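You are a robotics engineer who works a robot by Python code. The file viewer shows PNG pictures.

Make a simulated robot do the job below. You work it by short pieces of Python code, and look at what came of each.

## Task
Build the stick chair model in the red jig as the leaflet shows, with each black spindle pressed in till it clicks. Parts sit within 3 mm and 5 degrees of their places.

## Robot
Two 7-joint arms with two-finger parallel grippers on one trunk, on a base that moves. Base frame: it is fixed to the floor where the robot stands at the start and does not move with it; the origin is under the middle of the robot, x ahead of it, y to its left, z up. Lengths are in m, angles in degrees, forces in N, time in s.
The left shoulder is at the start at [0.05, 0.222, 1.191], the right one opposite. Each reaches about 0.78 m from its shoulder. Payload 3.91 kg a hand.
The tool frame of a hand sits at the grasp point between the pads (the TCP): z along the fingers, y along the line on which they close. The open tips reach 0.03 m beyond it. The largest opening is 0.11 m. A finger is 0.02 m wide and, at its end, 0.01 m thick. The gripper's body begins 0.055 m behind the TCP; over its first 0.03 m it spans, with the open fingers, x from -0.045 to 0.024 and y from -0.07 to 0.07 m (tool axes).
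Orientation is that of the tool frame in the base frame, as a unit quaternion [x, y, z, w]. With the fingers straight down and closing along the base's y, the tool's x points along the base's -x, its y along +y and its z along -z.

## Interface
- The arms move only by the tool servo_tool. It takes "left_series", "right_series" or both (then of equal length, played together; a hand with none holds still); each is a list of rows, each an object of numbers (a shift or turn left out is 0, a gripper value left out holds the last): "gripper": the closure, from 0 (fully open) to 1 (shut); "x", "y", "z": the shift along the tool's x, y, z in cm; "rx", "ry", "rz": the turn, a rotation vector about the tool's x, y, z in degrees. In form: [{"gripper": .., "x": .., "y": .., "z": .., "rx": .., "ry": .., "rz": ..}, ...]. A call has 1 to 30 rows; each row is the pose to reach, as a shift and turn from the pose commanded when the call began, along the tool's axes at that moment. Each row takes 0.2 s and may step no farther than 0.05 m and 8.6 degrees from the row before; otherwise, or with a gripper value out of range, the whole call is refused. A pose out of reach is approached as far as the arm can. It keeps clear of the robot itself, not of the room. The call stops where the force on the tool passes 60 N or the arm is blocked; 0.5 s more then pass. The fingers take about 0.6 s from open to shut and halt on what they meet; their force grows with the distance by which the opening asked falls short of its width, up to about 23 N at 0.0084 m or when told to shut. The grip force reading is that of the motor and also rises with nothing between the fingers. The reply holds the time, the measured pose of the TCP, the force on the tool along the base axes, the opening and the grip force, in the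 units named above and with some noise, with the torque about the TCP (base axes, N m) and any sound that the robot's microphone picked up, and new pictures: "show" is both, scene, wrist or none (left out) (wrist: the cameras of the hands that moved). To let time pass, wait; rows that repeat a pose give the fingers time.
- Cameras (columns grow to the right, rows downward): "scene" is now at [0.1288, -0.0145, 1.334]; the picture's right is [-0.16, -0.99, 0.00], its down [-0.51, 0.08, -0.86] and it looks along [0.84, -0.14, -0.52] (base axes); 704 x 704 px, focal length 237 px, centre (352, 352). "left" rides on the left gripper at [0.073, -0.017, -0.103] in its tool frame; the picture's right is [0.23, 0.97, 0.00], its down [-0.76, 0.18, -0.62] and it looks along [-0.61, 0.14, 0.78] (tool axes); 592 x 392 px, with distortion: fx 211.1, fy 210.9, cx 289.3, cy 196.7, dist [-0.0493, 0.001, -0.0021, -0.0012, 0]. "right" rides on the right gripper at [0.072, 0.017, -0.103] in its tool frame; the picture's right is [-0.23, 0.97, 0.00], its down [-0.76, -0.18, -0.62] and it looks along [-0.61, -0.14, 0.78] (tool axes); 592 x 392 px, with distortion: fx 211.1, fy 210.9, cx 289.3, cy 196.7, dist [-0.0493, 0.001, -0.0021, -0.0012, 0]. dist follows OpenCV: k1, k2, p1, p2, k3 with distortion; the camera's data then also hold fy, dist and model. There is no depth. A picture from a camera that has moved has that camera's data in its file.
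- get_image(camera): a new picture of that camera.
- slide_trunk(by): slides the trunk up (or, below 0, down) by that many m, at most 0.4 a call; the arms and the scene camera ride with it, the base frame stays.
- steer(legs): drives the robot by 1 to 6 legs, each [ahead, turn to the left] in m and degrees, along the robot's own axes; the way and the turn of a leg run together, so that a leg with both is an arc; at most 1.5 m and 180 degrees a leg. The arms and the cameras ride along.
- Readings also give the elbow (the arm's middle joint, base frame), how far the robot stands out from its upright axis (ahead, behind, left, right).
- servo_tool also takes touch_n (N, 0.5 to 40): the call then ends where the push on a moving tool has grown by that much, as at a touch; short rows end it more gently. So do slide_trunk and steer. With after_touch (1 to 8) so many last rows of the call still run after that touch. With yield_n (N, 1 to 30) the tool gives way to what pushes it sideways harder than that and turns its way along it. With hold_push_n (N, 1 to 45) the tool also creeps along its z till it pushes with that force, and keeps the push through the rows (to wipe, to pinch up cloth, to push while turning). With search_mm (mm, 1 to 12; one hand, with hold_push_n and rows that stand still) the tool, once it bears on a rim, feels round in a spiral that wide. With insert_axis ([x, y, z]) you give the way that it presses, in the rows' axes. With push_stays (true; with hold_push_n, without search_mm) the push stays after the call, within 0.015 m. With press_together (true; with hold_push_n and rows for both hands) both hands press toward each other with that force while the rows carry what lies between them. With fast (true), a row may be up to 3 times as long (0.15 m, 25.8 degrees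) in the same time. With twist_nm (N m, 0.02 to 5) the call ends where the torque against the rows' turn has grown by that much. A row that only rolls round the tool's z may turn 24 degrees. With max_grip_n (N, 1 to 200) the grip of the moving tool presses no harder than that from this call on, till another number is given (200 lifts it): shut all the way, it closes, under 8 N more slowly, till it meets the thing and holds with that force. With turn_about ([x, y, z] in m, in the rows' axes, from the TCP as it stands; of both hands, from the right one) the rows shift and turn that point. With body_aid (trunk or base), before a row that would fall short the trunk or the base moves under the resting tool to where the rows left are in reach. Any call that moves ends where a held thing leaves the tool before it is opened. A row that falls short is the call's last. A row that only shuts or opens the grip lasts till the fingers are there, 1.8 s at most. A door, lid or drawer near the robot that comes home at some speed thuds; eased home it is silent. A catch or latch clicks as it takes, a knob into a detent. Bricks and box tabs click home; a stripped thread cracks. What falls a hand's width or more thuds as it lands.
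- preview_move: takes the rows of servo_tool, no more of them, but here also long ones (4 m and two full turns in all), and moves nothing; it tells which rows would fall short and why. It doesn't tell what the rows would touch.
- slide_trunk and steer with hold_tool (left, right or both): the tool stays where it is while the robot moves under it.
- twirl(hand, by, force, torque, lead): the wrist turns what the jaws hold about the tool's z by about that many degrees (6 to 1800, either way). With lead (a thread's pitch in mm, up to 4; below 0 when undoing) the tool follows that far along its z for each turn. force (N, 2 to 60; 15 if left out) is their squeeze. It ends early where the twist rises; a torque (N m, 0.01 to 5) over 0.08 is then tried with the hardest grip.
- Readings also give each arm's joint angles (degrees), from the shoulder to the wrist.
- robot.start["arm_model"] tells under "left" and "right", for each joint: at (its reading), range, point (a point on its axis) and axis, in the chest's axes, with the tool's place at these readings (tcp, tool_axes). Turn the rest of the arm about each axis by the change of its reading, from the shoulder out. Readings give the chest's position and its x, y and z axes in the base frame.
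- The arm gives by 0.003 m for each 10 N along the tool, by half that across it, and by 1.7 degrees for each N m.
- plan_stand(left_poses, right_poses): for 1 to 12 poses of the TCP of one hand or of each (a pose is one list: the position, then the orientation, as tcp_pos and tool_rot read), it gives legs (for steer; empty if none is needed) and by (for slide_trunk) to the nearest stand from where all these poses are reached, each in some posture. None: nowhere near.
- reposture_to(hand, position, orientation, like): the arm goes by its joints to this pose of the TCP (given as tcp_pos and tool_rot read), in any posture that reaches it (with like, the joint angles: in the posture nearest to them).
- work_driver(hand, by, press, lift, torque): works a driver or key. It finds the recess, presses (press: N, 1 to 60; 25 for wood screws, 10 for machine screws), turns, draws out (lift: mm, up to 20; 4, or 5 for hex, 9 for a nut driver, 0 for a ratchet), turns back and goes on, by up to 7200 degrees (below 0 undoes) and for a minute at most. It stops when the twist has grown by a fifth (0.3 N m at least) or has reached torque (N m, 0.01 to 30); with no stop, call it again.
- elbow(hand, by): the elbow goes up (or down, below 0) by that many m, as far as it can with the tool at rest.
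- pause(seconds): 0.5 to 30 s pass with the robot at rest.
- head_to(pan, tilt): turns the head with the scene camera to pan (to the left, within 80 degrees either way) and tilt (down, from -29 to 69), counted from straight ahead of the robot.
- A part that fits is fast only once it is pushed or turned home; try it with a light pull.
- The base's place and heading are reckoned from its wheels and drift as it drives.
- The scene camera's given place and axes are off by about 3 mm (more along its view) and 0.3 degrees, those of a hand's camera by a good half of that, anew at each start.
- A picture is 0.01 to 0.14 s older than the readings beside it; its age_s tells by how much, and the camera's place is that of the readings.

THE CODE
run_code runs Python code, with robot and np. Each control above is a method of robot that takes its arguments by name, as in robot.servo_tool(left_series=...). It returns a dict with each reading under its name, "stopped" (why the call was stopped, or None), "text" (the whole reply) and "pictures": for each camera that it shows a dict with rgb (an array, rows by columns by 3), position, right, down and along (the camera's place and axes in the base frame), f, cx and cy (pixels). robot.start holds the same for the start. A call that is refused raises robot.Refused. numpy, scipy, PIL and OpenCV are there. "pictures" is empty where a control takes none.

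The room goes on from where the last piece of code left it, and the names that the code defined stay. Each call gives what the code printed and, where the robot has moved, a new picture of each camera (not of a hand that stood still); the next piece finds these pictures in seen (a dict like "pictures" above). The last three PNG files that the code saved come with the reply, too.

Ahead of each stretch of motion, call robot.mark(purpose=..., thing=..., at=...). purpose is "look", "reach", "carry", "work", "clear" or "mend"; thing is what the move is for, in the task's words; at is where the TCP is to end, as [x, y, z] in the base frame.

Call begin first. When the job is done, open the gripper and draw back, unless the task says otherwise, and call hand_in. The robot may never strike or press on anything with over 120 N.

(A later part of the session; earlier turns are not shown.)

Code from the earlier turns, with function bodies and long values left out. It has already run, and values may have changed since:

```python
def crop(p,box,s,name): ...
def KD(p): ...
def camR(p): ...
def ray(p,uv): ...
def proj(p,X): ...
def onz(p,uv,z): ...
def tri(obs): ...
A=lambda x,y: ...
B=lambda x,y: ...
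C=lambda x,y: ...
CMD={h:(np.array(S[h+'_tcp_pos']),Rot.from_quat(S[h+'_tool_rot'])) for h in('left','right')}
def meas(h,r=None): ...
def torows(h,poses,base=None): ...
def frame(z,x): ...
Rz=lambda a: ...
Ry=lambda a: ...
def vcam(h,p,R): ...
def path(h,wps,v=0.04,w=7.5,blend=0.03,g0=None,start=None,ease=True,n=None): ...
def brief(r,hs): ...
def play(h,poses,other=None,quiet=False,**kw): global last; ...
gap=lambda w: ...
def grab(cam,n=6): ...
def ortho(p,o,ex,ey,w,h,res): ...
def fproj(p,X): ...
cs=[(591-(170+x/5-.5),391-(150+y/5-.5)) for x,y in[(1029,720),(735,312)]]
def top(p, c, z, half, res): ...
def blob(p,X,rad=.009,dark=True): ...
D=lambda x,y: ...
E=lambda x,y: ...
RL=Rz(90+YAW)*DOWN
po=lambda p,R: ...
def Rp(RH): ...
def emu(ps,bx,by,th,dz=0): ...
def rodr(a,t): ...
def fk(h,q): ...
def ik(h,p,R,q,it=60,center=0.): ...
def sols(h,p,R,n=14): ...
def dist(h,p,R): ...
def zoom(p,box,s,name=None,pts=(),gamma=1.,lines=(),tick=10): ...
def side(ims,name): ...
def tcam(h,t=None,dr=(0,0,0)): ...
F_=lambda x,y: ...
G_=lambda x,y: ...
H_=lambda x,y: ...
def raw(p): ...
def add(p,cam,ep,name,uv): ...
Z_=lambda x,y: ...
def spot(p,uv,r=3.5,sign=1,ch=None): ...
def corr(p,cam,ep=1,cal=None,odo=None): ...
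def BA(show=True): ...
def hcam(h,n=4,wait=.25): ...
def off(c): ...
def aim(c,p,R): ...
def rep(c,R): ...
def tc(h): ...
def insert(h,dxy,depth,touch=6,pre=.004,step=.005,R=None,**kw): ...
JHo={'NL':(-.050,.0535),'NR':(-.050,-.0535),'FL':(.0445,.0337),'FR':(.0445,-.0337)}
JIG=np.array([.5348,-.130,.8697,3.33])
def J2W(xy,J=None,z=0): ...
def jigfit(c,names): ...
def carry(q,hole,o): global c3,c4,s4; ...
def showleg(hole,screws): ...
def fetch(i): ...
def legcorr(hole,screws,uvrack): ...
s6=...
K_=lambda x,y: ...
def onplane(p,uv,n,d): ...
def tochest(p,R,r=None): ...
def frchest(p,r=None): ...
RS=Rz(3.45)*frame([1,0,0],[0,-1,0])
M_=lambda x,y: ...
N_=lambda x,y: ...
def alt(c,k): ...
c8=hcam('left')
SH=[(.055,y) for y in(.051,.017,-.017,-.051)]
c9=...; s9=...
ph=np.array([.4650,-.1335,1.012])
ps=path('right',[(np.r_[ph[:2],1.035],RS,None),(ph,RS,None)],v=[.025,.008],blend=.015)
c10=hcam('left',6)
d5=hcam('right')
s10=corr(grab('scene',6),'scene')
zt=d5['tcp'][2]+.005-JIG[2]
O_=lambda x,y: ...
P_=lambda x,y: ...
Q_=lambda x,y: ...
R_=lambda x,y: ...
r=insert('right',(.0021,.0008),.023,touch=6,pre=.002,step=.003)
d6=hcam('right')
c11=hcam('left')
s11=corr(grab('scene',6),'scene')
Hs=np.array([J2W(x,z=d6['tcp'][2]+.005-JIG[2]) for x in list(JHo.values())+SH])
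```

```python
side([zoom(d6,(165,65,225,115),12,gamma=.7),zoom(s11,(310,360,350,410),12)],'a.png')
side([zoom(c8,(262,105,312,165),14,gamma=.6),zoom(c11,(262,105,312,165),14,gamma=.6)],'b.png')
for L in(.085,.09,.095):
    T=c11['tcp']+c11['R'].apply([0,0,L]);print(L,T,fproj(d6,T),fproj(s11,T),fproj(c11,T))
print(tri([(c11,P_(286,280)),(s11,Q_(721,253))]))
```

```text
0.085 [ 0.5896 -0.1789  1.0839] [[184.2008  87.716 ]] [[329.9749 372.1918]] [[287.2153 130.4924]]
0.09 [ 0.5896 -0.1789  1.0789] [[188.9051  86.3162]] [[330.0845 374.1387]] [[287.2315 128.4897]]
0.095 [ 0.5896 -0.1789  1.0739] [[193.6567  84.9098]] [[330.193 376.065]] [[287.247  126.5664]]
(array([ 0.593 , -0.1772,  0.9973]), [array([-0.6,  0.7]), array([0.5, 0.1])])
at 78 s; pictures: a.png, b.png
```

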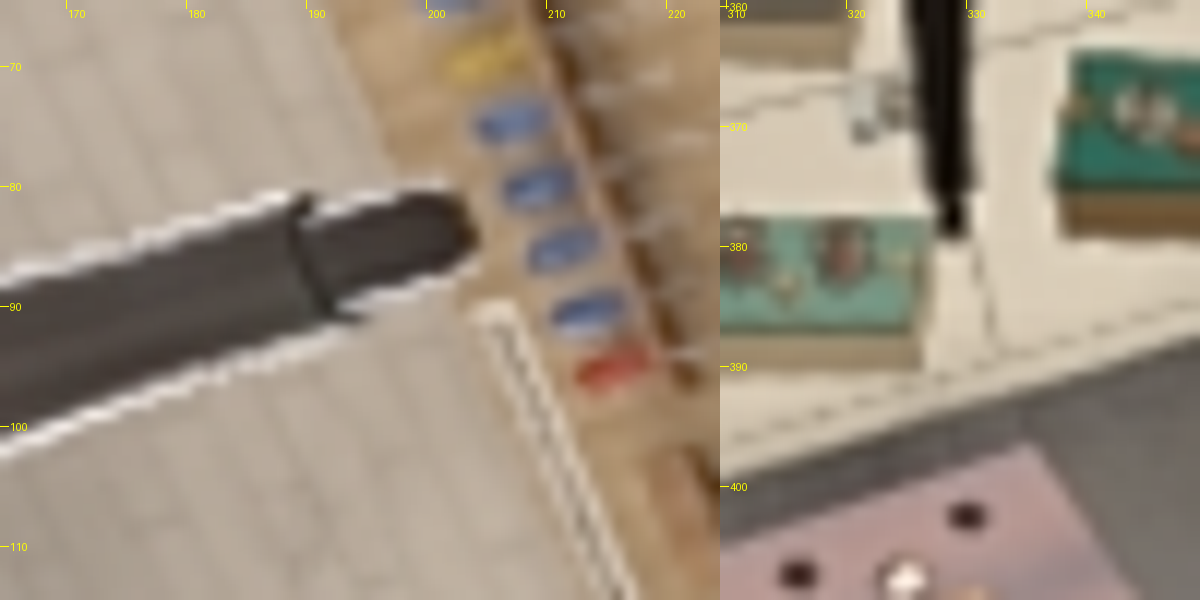

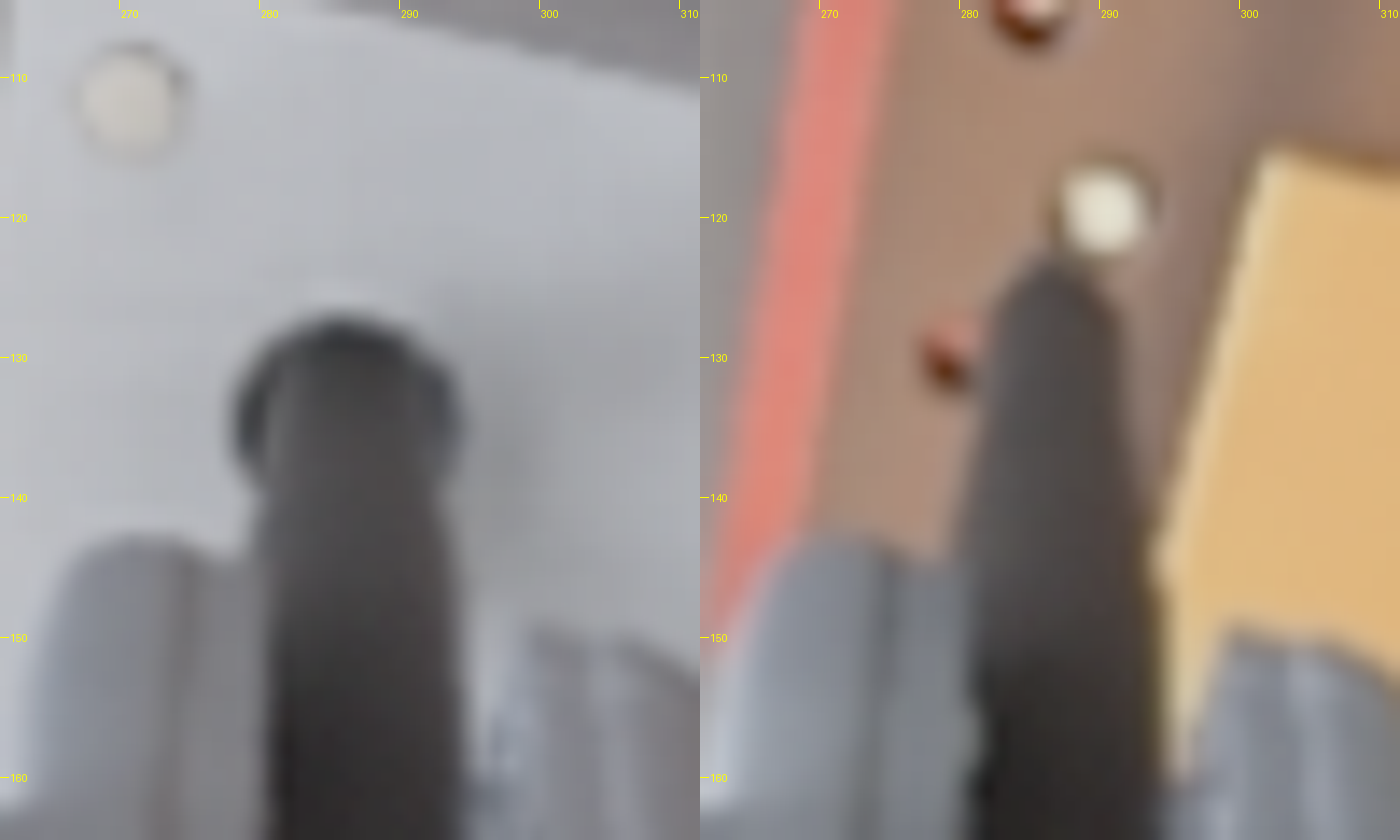

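```python
robot.mark(purpose='carry',thing='black spindle',at=[.595,-.177,1.09])
p=CMD['left'][0]+[.0022,.0005,0];p[2]=1.108
r=play('left',path('left',[(p+[0,0,.015],RL,None),(p,RL,None)],v=[.02,.008]))
def look_sp(k):
    global cs,ds,ss
    cs=hcam('left',5);rep(cs,RL);ds=hcam('right',4,0);ss=corr(grab('scene',6),'scene')
    H=J2W(SH[k],z=.1277);T=cs['tcp']+cs['R'].apply([0,0,.104]);print('H',H,'axis tip',T)
    u,v=fproj(ss,H)[0].astype(int);a=zoom(ss,(u-20,v-25,u+20,v+15),17,None,fproj(ss,np.array([H])))
    side([zoom(cs,(267,105,307,145),17,None,fproj(cs,np.array([H,T])),gamma=.6),a],'a.png')
    u,v=fproj(ds,H)[0].astype(int);zoom(ds,(max(u-130,0),max(v-30,0),u+10,v+60),9,'b.png',lines=[fproj(ds,np.array([H+[0,0,z] for z in(0,.03,.06,.09)]))],gamma=.7)
look_sp(3)
```

```text
left t 79.5 pos [ 0.5925 -0.1776  1.1076] cmd [ 0.5949 -0.1772  1.108 ] dR [ 0.   -0.16 -0.38] F [0.2, 0.5, -0.1] M [0.03, -0.03, 0.02] gap 0.0112 grip 23.2
  stopped: None {"left joints allow a turn about the tool's z of": [150.0, -200.0]}
   true tcp [ 0.5924 -0.1777  1.1072] tilt [-0.03 -0.24 -0.44]
H [ 0.5927 -0.1777  0.9974] axis tip [ 0.5928 -0.1777  1.0032]
at 79 s; pictures: scene, left, a.png, b.png
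```

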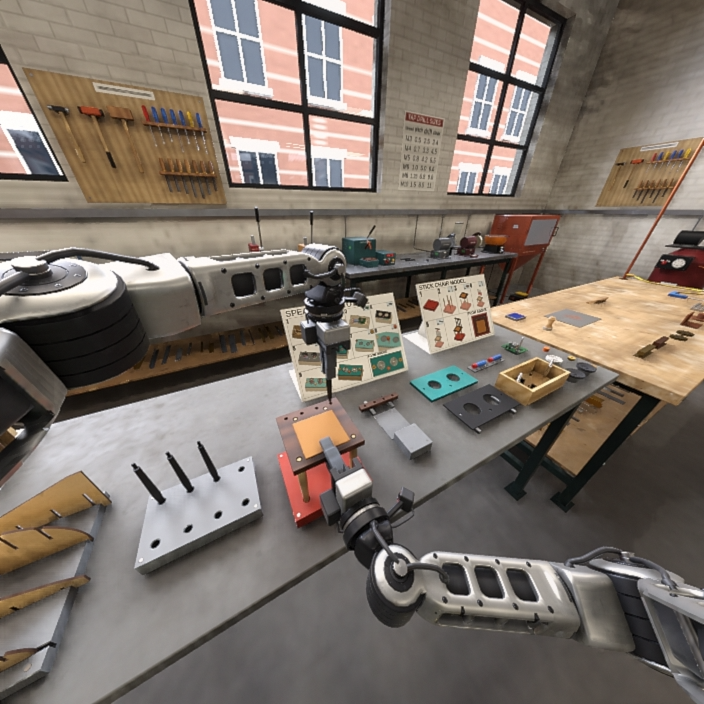

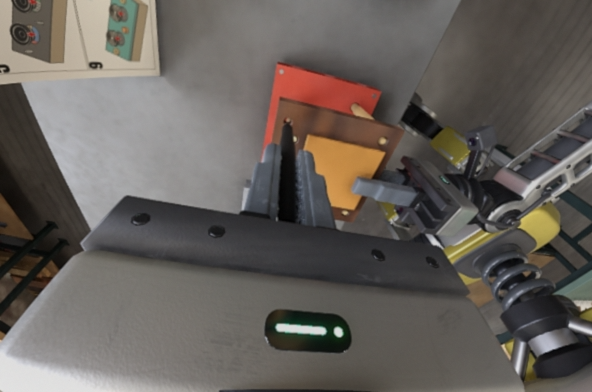

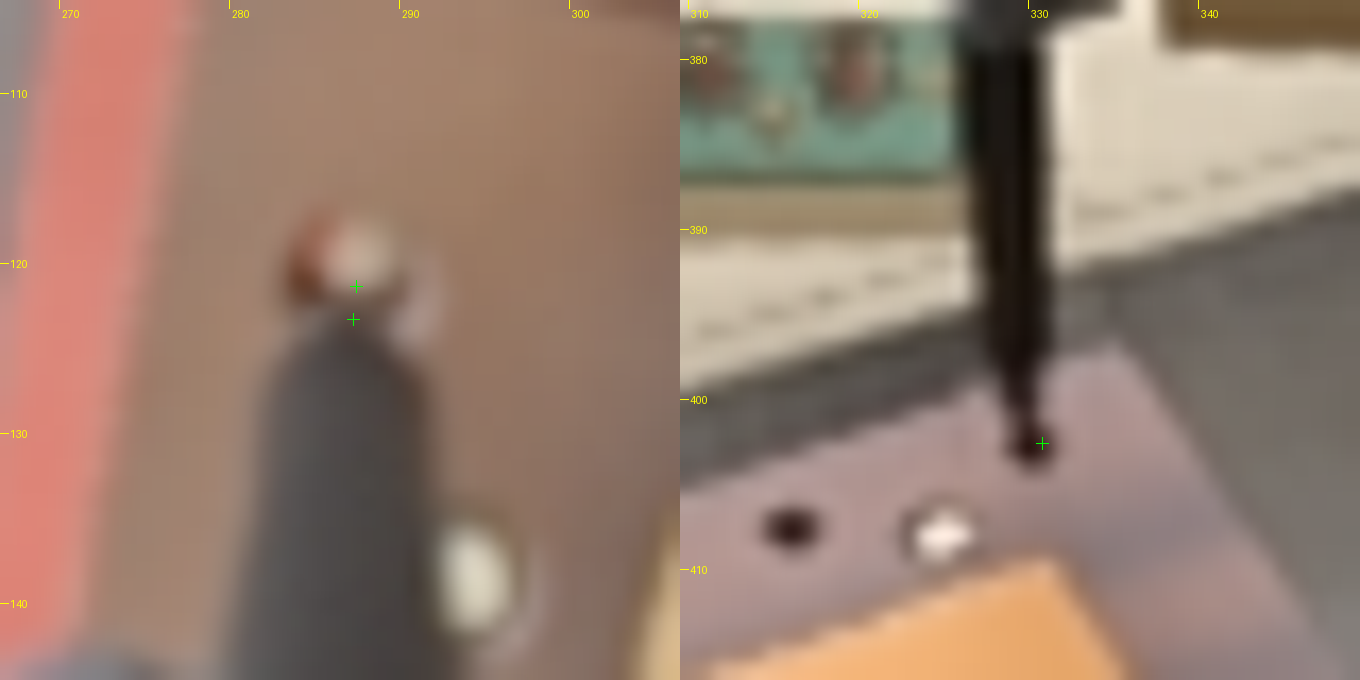

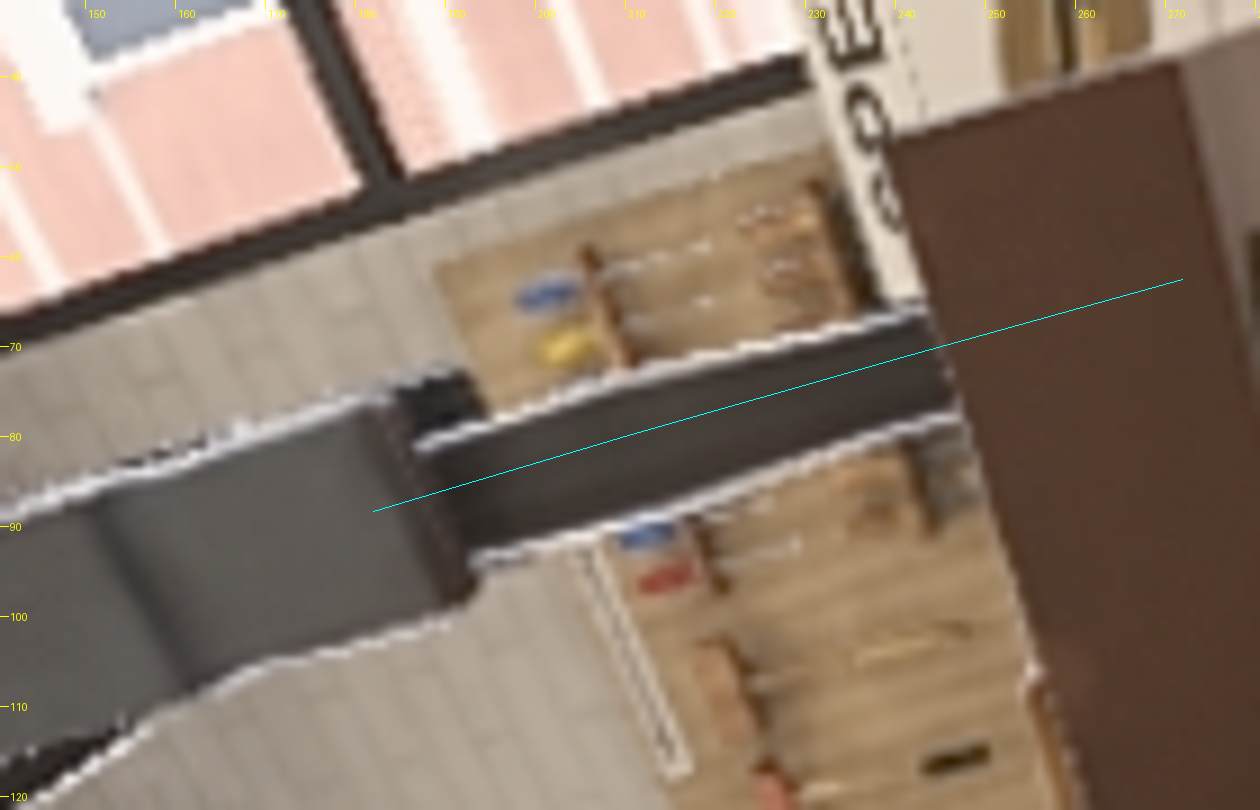

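```python
z0=meas('left')[0][2]
r=insert('left',(-.0005,-.0012),.020,touch=5,pre=.002,step=.003)
print('sank',z0-meas('left')[0][2],'right F',r['right_ft_force'],[l for l in r['text'].split('\n') if 'sound' in l or 'click' in l])
look_sp(3)
```

```text
left t 81.6 pos [ 0.5926 -0.1796  1.0892] cmd [ 0.5944 -0.1784  1.088 ] dR [ 0.   -0.16 -0.38] F [1.0, -1.0, 3.4] M [0.06, 0.03, 0.02] gap 0.0112 grip 23.0
  stopped: None {"left joints allow a turn about the tool's z of": [150.0, -200.0], 'heard': 'snap'}
sank 0.018399999999999972 right F [-0.7, -0.7, -1.4] []
   true tcp [ 0.5913 -0.1795  1.0881] tilt [-0.05 -0.23 -0.43]
H [ 0.5927 -0.1777  0.9974] axis tip [ 0.5917 -0.1796  0.9841]
at 82 s; pictures: scene, left, a.png, b.png
```

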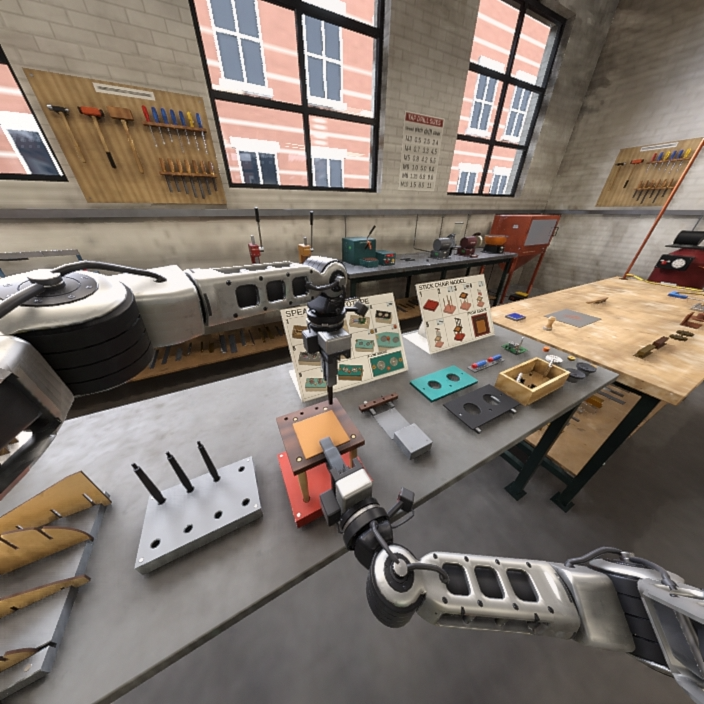

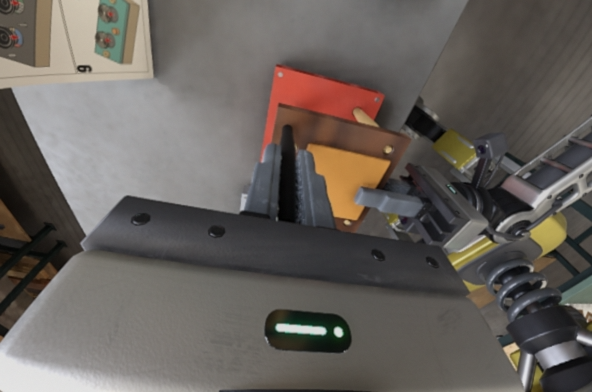

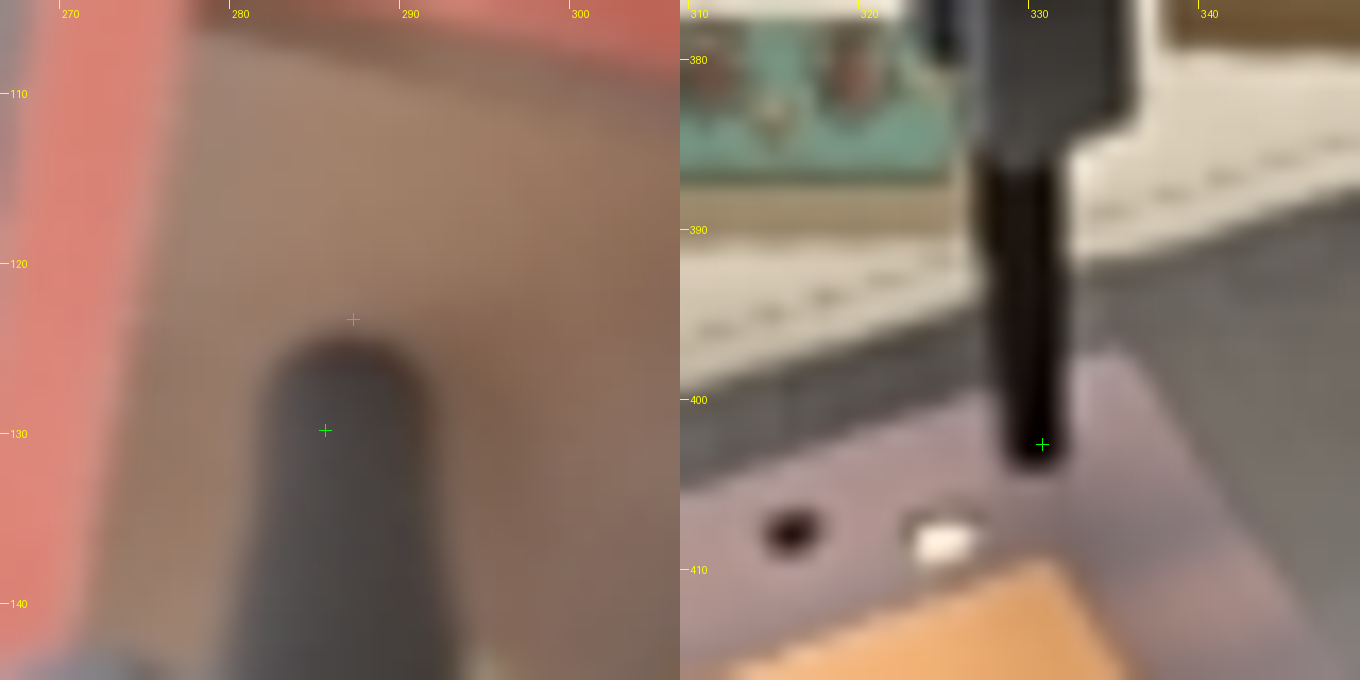

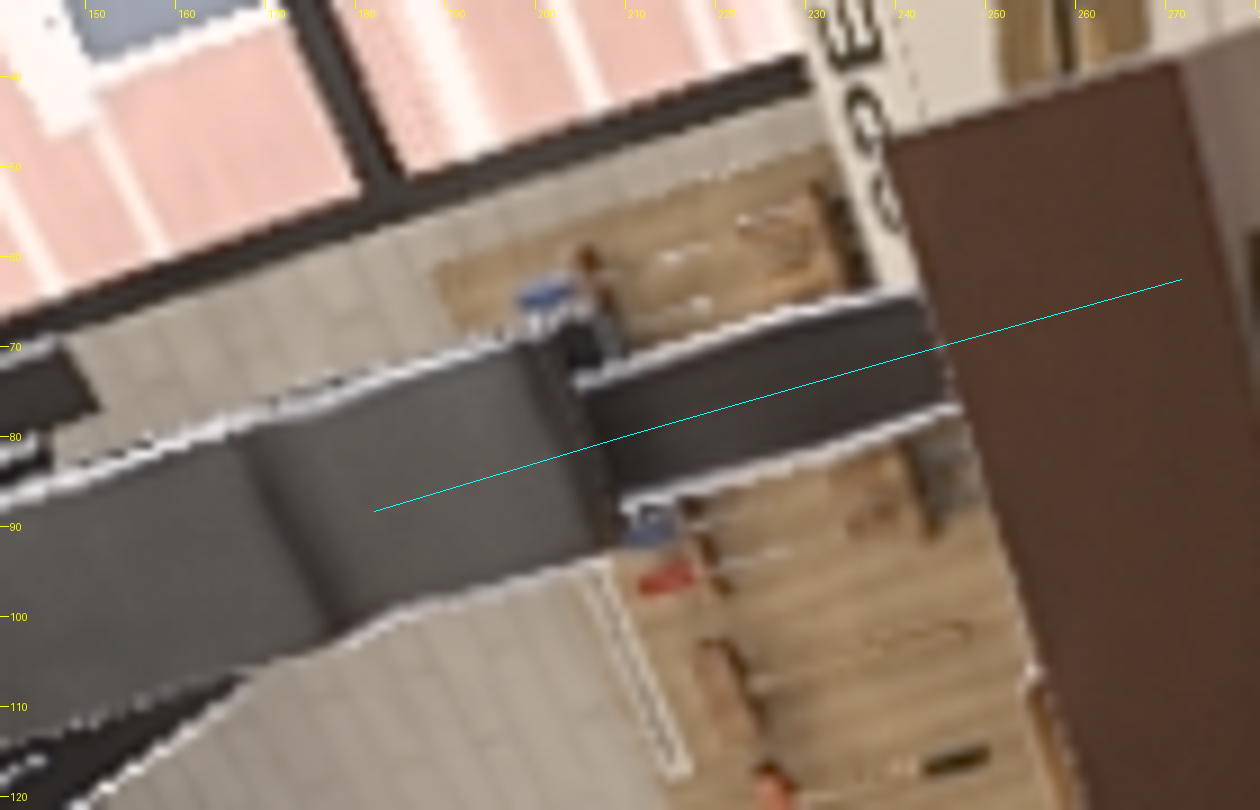

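```python
def pull(up=.003):
    p,R=CMD['left'];z0=meas('left')[0][2]
    robot.mark(purpose='work',thing='black spindle',at=(p+[0,0,up]).tolist())
    r=play('left',[(p+[0,0,up*f],R,None) for f in(.5,1,1,1)],quiet=True)
    print('pull: rose',round(meas('left')[0][2]-z0,4),r.get('left_mean force'),r['left_ft_force'],r.get('right_mean force'),r['right_moment'],r.get('heard'));return r
r=pull()
```

```text
pull: rose 0.0004 [0.92, -0.1, -1.51] [0.1, 0.5, -1.1] [-1.06, 0.41, -0.7] [-0.04, -0.02, -0.03] None
at 82 s; pictures: scene
```

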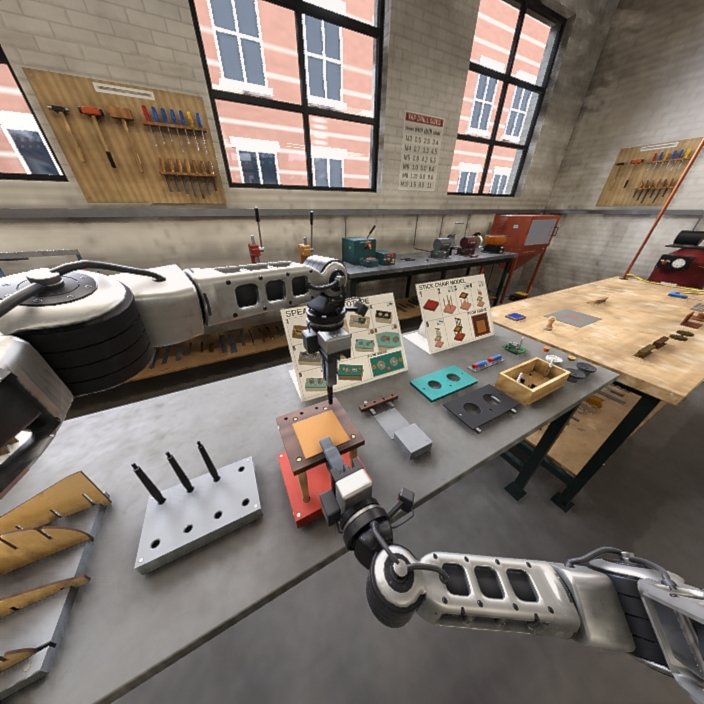

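```python
def next_sp(i,xy):
    global c8
    p,R=CMD['left'];q=np.array([.6048-.0028*(3-i),.0385+.0497*(3-i),.947])
    robot.mark(purpose='clear',thing='black spindle',at=p.tolist())
    play('left',[(p-[0,0,.001],R,gap(.028))],quiet=True)
    robot.mark(purpose='reach',thing='black spindle',at=q.tolist())
    r=play('left',path('left',[(p+[0,0,.03],RL,None),(p+[-.002,.04,.03],RL,None),(np.r_[q[:2],1.075],RL,None),(q,RL,gap(.024))],v=[.02,.03,.04,.025],blend=.025))
    assert not r['stopped']
    r=play('left',[(q,RL,gap(.012)),(q,RL,1.),(q,RL,1.)])
    c8=hcam('left',3,.1);assert abs(r['left_finger_gap']-.0112)<.0015
    robot.mark(purpose='carry',thing='black spindle',at=[xy[0],xy[1],1.089])
    r=play('left',path('left',[(q+[0,0,.04],RL,None),(np.r_[q[:2],1.13],RL,None),(np.r_[xy,1.13],RL,None),(np.r_[xy,1.108],RL,None)],v=[.014,.035,.035,.01],blend=.05))
next_sp(2,[.5922,-.1437]);look_sp(2)
zoom(c8,(262,105,312,165),12,'c.png',gamma=.6)
```

```text
left t 86.5 pos [0.6026 0.0867 0.9458] cmd [0.602  0.0882 0.947 ] dR [-0.16 -0.   -0.55] F [-0.2, -0.3, 0.4] M [0.0, -0.01, -0.03] gap 0.0249 grip 0.1
  stopped: None {"left joints allow a turn about the tool's z of": [140.0, -190.0]}
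left t 87.5 pos [0.6025 0.0866 0.9458] cmd [0.602  0.0882 0.947 ] dR [-0.16 -0.   -0.55] F [0.2, -1.3, -0.5] M [0.0, -0.01, 0.01] gap 0.0108 grip 22.2
  stopped: None {'left_mean force': [0.1, -0.01, -0.01], 'right_mean force': [-0.2, -0.07, -0.59], "left joints allow a turn about the tool's z of": [140.0, -190.0]}
left t 91.2 pos [ 0.5899 -0.1457  1.1075] cmd [ 0.5922 -0.1437  1.108 ] dR [-0.16 -0.   -0.55] F [0.0, 0.2, 0.5] M [0.04, -0.04, 0.02] gap 0.0108 grip 23.0
  stopped: None {"left joints allow a turn about the tool's z of": [150.0, -200.0]}
   true tcp [ 0.5891 -0.1449  1.1058] tilt [-0.15 -0.23 -0.53]
H [ 0.5907 -0.1438  0.9974] axis tip [ 0.5895 -0.1452  1.0018]
at 91 s; pictures: scene, left, a.png, b.png, c.png
```

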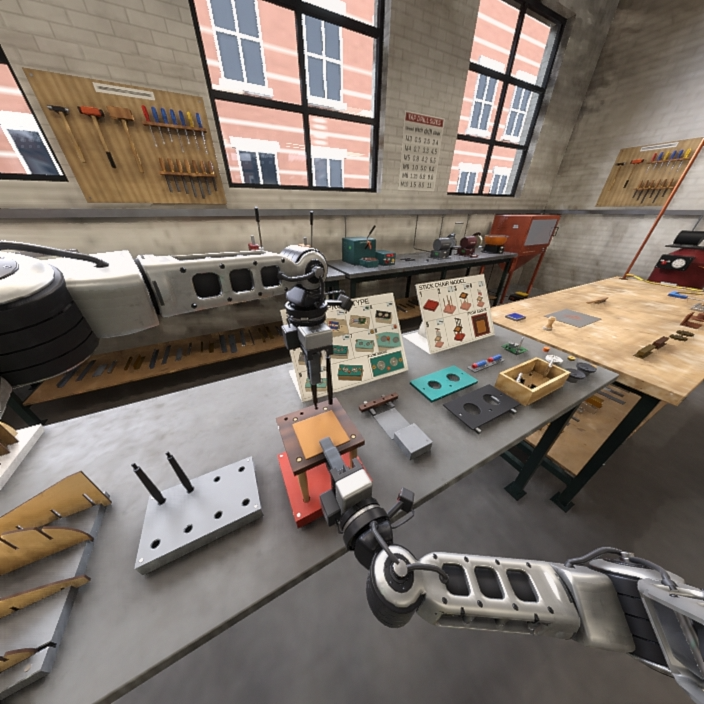

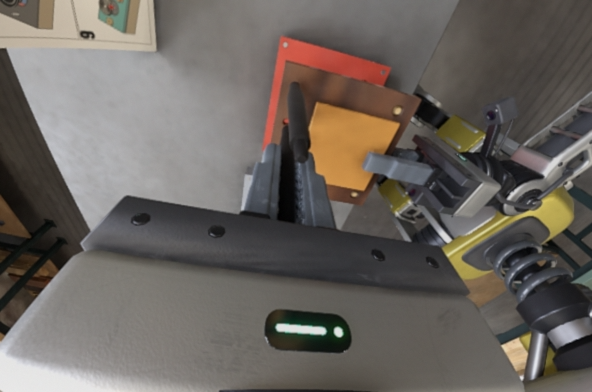

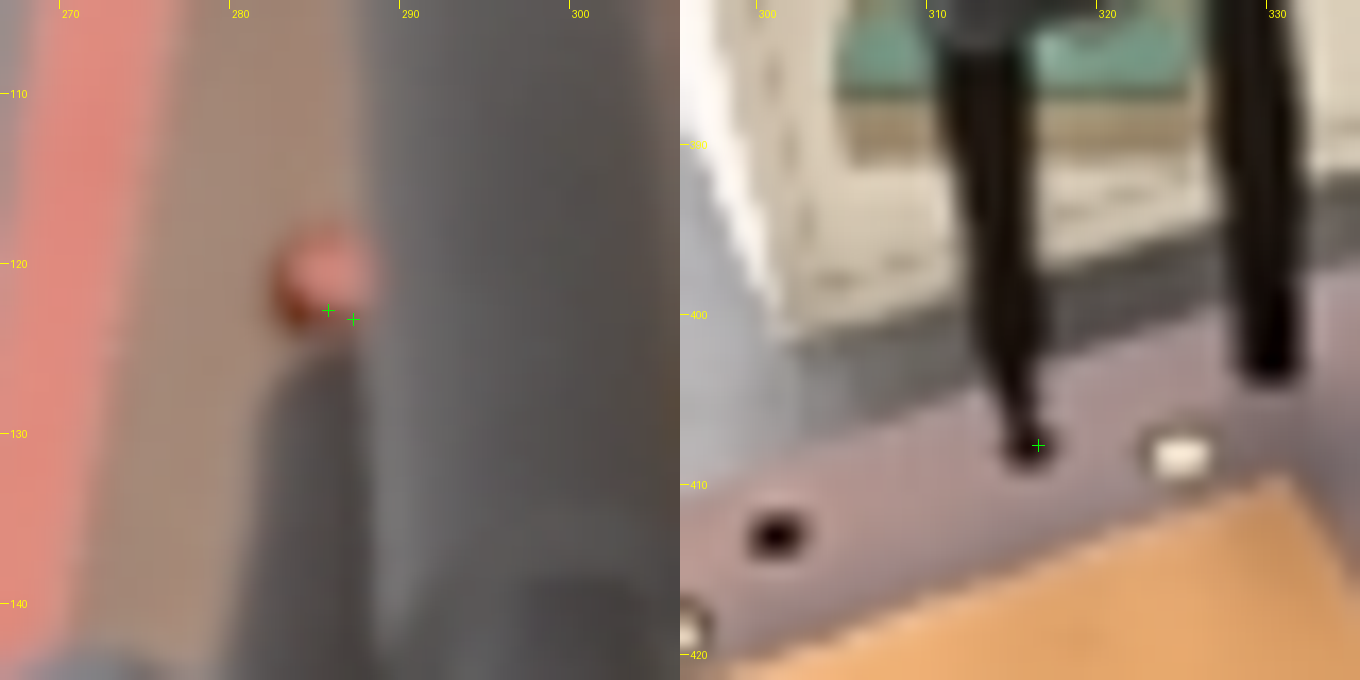

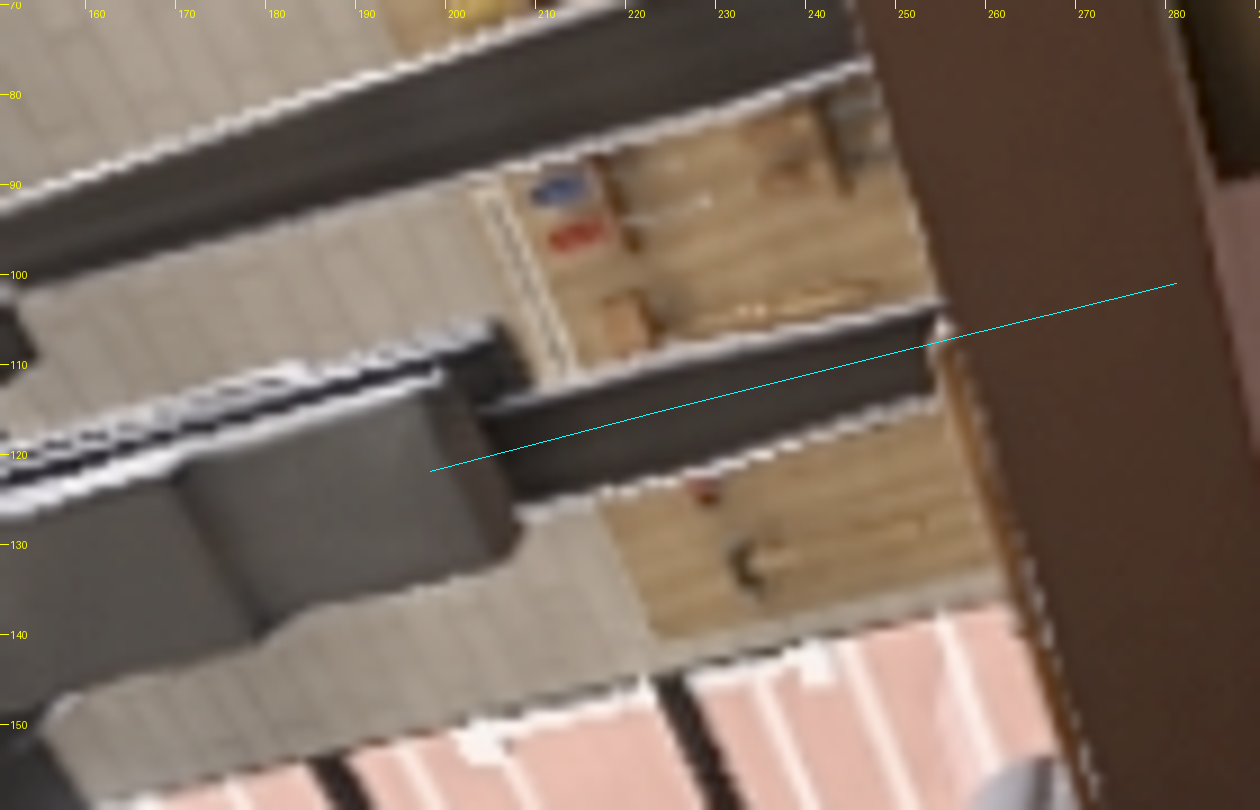

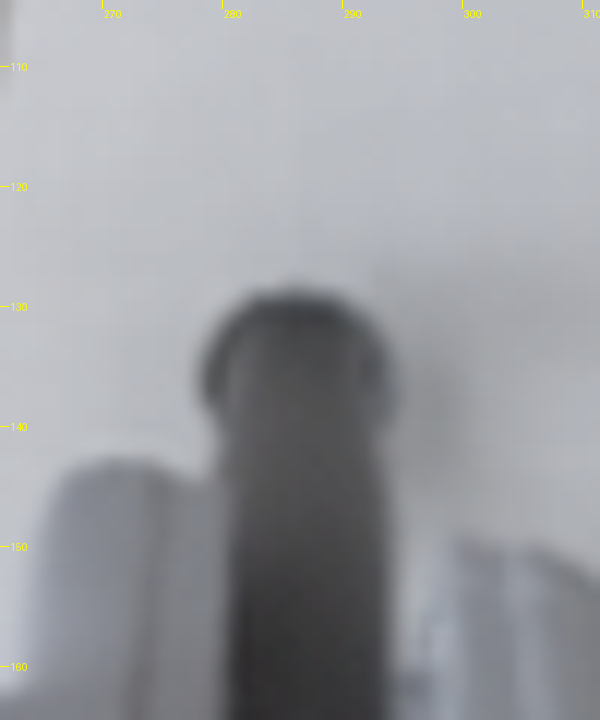

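```python
def press(d,depth=.0215):
    p=CMD['left'][0];z0=meas('left')[0][2]
    robot.mark(purpose='work',thing='black spindle',at=[p[0]+d[0],p[1]+d[1],p[2]-depth])
    r=insert('left',d,depth,touch=7,pre=.002,step=.003)
    print('sank',z0-meas('left')[0][2],'heard',r.get('heard'),'right F',r['right_ft_force']);return r
r=press((0,-.0008))
if r.get('heard'):
    r=pull(.002 if r['stopped'] else .003)
look_sp(2)
```

```text
left t 93.3 pos [ 0.5915 -0.1468  1.0888] cmd [ 0.5922 -0.1445  1.0865] dR [-0.25  0.07 -0.55] F [-1.1, 0.5, 5.1] M [0.07, 0.13, 0.0] gap 0.0108 grip 23.2
  stopped: None {"left joints allow a turn about the tool's z of": [150.0, -200.0], 'heard': 'snap'}
sank 0.01869999999999994 heard snap right F [0.1, 0.0, -0.5]
pull: rose 0.0002 [0.88, -0.26, -0.39] [0.4, -0.1, -2.0] [-0.6, -0.23, -0.32] [-0.05, -0.01, 0.02] None
   true tcp [ 0.5899 -0.147   1.0883] tilt [-0.22 -0.28 -0.48]
H [ 0.5907 -0.1438  0.9974] axis tip [ 0.5904 -0.1474  0.9843]
at 94 s; pictures: scene, left, a.png, b.png
```

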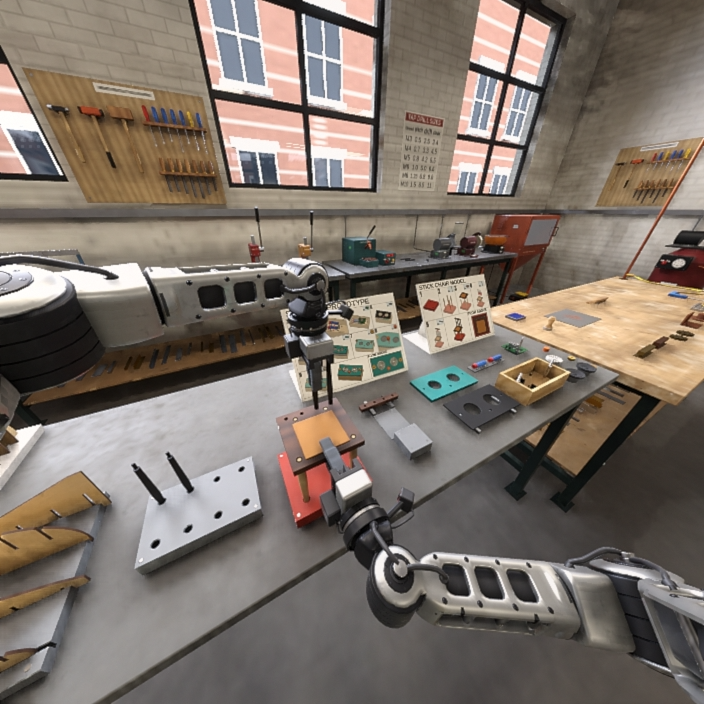

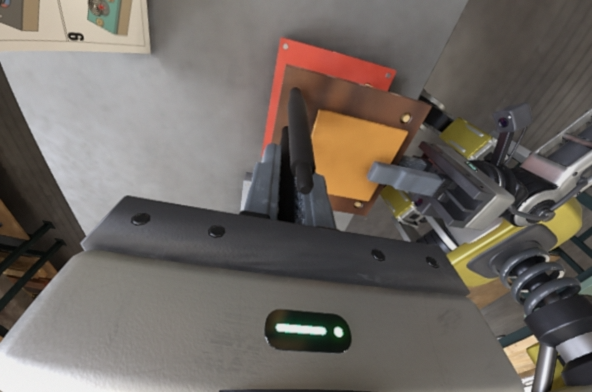

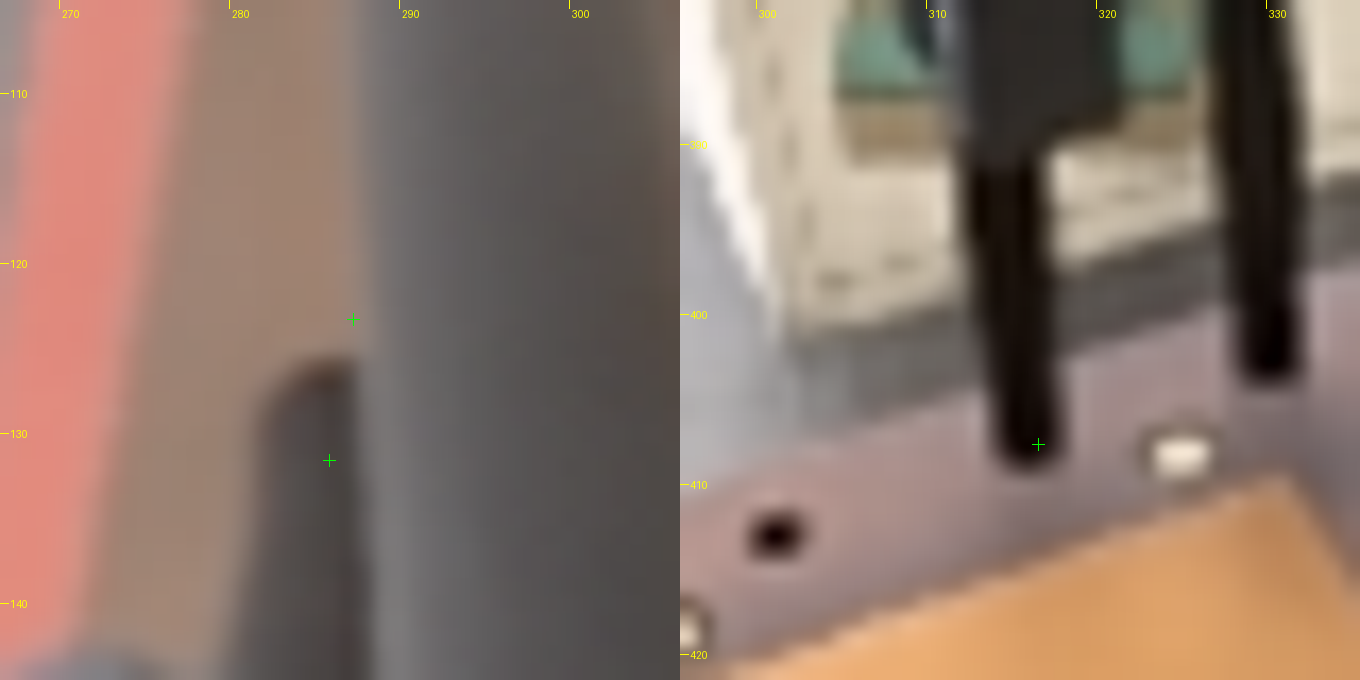

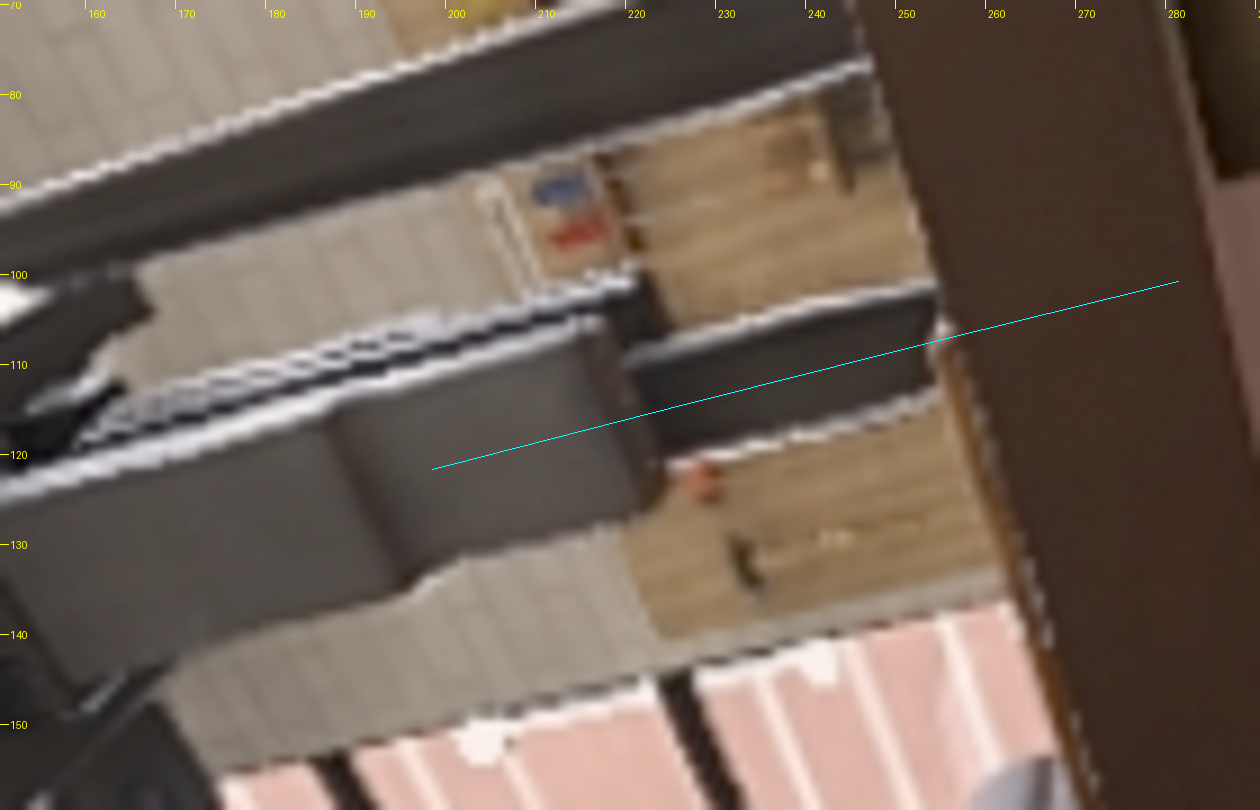

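```python
next_sp(1,[.5903,-.1103]);look_sp(1)
zoom(c8,(262,105,312,165),12,'c.png',gamma=.6)
```

```text
left t 98.6 pos [0.5999 0.1377 0.9465] cmd [0.5992 0.1379 0.947 ] dR [-0.32 -0.01 -0.62] F [0.2, 1.1, 0.2] M [0.01, 0.02, 0.01] gap 0.0252 grip 0.0
  stopped: None {"left joints allow a turn about the tool's z of": [140.0, -200.0]}
left t 100.0 pos [0.5991 0.1364 0.9474] cmd [0.5992 0.1379 0.947 ] dR [-0.32 -0.01 -0.62] F [-0.2, 0.5, -1.0] M [-0.04, 0.01, -0.03] gap 0.0113 grip 22.2
  stopped: None {'left_mean force': [0.0, -0.22, 0.09], 'right_mean force': [-0.08, -0.11, -0.24], "left joints allow a turn about the tool's z of": [140.0, -200.0]}
left t 104.1 pos [ 0.5889 -0.1118  1.107 ] cmd [ 0.5903 -0.1103  1.108 ] dR [-0.24 -0.09 -0.62] F [0.1, -0.4, -0.1] M [0.01, 0.01, 0.01] gap 0.0113 grip 21.7
  stopped: None {"left joints allow a turn about the tool's z of": [150.0, -200.0]}
   true tcp [ 0.5879 -0.1121  1.1065] tilt [-0.34 -0.22 -0.52]
H [ 0.5887 -0.1098  0.9974] axis tip [ 0.5882 -0.1128  1.0025]
at 104 s; pictures: scene, left, a.png, b.png, c.png
```

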